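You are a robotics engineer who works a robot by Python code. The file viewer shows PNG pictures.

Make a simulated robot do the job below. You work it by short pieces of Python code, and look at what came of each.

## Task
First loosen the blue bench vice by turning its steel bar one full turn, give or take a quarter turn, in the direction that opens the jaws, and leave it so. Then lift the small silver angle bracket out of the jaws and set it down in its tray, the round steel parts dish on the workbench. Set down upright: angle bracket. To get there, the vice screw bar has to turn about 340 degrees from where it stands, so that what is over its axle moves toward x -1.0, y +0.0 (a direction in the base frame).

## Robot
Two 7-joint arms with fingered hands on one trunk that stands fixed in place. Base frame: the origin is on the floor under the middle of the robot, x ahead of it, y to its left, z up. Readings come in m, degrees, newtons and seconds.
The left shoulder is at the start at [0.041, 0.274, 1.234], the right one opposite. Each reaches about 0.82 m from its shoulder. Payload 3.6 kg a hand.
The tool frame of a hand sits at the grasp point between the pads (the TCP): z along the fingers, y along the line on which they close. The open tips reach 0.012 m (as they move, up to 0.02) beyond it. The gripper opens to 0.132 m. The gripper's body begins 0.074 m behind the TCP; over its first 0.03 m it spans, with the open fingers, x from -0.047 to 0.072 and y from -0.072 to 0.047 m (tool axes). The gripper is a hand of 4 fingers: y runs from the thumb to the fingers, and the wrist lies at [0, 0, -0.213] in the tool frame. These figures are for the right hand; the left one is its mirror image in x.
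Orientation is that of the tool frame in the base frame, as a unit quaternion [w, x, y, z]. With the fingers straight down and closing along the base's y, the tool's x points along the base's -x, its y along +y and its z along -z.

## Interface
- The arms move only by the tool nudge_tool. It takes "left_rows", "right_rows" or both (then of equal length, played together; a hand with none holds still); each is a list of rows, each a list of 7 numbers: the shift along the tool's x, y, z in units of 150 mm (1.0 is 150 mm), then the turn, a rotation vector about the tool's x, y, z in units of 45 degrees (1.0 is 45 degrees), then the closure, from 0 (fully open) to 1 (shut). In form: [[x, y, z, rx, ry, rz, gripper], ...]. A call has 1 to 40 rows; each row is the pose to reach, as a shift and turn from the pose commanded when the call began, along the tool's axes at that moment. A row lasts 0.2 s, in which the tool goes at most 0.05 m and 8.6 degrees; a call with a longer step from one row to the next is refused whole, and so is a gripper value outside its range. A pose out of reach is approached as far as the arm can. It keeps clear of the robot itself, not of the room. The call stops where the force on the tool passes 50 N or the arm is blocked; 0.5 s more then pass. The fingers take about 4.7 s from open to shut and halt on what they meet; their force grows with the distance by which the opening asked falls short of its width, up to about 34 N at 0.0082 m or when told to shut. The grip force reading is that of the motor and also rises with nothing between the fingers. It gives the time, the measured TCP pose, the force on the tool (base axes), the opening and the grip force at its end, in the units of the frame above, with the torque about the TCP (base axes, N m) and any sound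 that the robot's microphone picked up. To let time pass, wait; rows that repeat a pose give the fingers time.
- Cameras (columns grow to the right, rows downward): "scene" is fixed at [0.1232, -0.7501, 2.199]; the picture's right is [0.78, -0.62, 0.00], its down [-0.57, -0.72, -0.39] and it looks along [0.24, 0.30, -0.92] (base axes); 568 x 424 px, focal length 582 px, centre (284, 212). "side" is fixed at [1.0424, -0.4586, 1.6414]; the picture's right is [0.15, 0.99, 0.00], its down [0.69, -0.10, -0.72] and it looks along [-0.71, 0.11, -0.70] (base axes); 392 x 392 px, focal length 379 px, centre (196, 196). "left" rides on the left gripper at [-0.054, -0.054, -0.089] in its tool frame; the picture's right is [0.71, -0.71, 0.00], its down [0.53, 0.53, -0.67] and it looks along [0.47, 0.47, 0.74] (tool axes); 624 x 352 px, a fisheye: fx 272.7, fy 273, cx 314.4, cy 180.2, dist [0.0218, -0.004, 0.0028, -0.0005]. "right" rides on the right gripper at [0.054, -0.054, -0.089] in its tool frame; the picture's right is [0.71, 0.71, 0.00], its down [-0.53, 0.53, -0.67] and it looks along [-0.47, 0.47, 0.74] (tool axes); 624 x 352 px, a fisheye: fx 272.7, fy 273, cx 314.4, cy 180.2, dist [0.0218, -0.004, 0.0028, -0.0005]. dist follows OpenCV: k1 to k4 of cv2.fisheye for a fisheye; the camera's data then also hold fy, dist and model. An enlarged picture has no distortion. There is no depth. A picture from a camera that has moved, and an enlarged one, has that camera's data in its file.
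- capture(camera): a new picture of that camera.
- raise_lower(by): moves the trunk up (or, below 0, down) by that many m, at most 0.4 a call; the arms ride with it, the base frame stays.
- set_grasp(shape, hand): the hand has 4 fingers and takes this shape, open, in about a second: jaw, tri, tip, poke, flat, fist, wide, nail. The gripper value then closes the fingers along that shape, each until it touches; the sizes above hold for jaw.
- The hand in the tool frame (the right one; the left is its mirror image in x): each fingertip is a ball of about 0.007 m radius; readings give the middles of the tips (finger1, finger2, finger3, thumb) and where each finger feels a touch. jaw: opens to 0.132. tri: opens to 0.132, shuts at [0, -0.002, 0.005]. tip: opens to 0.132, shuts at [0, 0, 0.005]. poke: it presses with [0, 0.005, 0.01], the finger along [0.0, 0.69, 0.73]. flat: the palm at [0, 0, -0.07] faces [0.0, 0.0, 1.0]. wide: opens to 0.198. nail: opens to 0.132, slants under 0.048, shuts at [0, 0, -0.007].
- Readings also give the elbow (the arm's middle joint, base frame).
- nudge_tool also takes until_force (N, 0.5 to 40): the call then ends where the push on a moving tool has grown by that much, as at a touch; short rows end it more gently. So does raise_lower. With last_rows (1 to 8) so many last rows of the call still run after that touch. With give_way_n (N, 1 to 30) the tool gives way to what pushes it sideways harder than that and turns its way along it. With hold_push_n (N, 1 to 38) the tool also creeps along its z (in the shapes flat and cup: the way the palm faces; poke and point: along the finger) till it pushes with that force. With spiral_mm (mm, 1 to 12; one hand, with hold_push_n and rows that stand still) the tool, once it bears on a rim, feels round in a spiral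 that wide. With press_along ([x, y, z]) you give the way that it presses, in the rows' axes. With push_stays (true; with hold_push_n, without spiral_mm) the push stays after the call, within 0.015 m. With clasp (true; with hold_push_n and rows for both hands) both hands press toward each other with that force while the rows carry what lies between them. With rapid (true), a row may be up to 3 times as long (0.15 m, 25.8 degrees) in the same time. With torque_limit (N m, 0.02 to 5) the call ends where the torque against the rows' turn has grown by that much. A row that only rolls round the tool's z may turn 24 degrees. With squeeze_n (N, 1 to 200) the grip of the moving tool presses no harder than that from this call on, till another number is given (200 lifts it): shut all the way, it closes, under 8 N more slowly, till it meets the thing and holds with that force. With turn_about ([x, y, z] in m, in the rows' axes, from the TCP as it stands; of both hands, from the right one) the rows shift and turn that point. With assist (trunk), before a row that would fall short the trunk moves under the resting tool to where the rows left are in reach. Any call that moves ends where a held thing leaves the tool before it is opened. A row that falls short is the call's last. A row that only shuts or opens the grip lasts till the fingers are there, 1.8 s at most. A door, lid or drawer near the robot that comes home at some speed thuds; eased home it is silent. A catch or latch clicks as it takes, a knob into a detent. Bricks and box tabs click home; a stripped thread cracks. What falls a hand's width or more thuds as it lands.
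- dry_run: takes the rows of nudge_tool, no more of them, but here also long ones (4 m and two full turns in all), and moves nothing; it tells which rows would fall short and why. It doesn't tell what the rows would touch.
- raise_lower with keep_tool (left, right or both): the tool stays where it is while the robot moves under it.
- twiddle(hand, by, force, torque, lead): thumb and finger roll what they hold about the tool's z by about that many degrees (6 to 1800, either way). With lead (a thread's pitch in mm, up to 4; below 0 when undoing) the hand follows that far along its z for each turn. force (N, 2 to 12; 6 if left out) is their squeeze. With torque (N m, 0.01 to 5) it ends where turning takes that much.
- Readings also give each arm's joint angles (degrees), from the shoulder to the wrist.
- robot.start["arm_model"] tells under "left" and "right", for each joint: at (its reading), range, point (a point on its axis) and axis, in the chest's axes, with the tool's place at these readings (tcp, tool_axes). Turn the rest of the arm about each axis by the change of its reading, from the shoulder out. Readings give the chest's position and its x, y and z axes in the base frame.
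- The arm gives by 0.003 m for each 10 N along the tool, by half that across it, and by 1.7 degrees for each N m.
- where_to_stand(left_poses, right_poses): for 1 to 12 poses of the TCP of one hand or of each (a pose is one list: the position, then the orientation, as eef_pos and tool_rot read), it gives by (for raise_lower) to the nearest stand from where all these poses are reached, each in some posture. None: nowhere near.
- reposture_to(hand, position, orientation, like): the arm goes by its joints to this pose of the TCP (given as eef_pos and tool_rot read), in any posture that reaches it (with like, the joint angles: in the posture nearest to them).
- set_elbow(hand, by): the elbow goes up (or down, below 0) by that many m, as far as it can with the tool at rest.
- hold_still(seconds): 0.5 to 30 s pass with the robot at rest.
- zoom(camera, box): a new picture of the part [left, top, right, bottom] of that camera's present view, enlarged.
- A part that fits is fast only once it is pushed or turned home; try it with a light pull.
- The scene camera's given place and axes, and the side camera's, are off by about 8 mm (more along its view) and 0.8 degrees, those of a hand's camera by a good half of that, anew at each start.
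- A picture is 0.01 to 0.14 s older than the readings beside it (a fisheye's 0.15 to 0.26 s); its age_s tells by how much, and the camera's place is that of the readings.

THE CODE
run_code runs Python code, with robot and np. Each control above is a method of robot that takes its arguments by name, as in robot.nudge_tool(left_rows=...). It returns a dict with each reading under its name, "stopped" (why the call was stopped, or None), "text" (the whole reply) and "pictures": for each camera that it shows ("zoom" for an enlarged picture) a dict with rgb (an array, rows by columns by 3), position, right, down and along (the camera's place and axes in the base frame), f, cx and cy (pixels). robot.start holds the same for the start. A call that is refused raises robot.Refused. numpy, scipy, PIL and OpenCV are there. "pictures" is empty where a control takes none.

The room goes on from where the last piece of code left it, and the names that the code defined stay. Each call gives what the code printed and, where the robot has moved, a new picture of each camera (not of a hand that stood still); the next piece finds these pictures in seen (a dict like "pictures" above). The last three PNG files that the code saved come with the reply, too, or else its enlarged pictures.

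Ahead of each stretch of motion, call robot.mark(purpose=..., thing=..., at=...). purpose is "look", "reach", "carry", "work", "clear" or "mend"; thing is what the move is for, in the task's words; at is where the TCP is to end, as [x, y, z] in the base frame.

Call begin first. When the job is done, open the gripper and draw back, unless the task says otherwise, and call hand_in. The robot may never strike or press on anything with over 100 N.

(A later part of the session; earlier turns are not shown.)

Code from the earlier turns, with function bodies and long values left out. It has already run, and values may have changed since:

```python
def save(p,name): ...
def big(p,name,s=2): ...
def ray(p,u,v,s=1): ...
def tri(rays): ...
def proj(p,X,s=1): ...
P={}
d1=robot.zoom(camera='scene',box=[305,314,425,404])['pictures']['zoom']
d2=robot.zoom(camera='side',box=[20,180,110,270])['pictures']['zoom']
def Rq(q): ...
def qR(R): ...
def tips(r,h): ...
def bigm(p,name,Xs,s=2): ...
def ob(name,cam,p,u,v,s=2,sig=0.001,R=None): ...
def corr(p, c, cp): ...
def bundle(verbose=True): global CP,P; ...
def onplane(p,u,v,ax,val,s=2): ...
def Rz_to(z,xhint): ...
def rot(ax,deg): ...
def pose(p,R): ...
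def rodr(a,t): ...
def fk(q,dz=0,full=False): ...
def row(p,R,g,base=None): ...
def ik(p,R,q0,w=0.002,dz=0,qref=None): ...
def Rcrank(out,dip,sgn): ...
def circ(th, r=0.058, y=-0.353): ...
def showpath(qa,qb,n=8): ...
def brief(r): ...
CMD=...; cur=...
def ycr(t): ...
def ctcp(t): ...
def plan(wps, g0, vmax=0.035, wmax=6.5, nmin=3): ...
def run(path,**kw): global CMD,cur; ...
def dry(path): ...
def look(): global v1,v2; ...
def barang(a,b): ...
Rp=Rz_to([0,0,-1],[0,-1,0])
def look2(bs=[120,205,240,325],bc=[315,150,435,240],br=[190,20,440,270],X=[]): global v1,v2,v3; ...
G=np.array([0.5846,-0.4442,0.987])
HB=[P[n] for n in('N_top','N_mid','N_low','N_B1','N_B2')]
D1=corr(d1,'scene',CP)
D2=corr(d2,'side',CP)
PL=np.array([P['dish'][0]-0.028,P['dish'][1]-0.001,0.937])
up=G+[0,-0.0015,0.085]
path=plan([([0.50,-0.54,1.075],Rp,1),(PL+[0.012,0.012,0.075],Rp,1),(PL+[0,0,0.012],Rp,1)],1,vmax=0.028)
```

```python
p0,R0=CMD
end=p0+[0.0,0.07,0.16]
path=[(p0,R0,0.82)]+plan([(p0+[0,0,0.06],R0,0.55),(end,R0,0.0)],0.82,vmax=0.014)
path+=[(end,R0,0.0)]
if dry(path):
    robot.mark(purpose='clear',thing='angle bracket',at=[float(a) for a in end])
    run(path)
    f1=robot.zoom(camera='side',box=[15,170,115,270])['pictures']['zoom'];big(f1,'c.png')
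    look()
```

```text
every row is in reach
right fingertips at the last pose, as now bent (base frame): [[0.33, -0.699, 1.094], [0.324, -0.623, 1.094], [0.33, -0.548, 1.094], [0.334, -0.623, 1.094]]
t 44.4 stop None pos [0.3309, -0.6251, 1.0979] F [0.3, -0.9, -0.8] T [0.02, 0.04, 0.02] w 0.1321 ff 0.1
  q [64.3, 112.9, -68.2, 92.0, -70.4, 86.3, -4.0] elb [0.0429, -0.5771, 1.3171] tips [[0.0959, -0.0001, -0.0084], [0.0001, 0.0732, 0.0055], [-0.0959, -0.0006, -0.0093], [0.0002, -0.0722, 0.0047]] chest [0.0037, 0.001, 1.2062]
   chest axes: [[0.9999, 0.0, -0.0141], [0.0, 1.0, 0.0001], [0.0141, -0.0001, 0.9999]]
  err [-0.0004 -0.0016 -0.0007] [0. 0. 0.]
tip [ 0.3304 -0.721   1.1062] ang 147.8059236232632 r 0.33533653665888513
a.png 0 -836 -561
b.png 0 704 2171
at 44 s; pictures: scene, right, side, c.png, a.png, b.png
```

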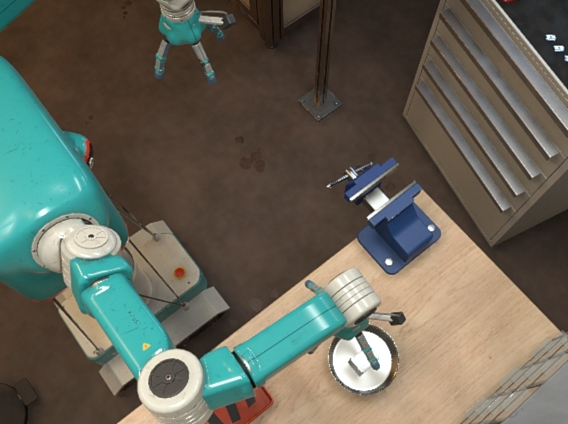

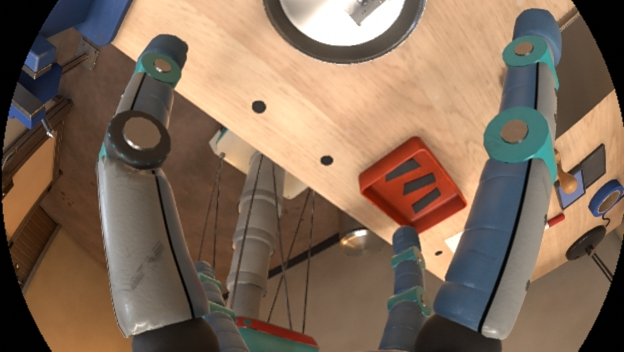

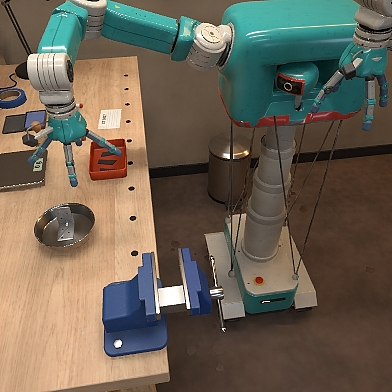

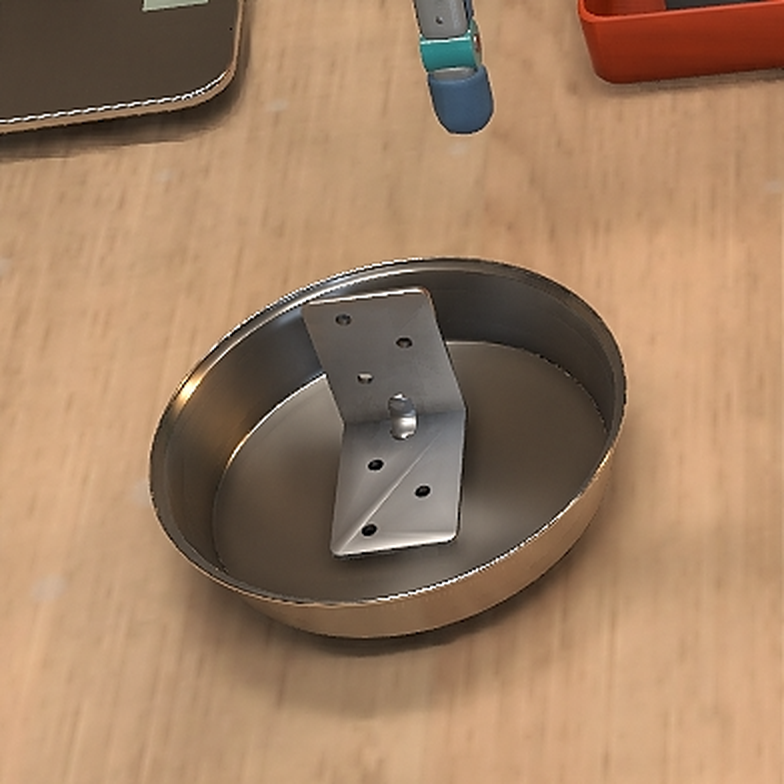

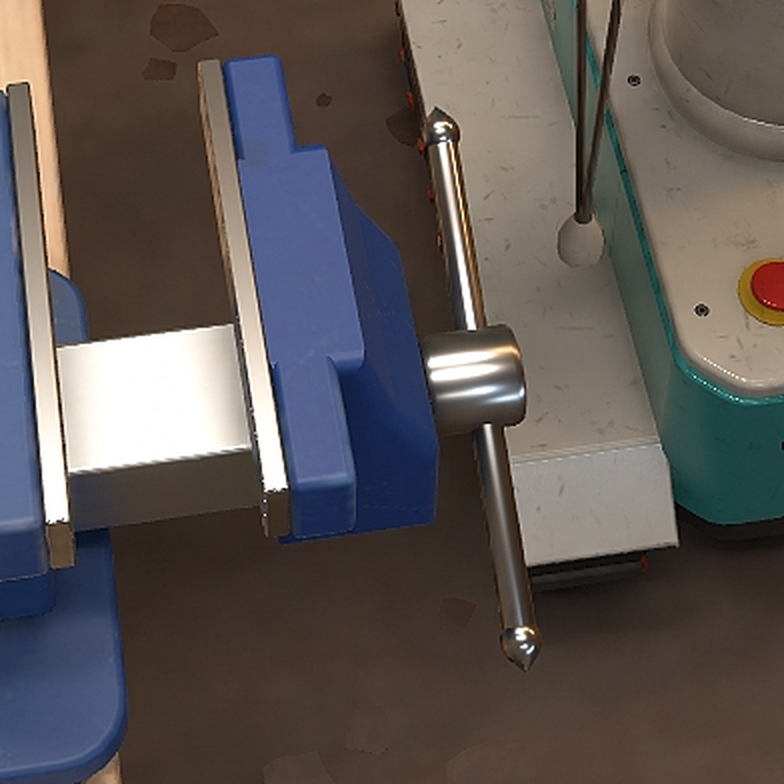

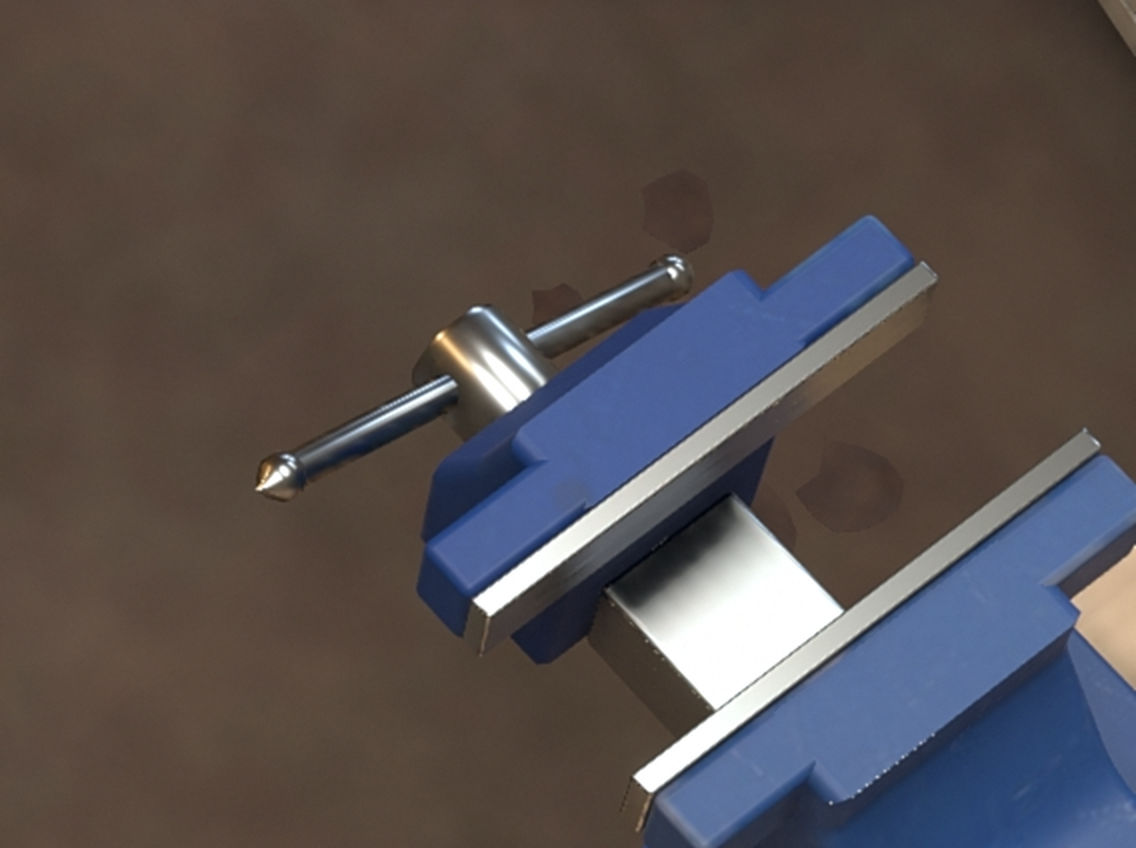

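Request:
hand_in()

```text
Handed in.
```

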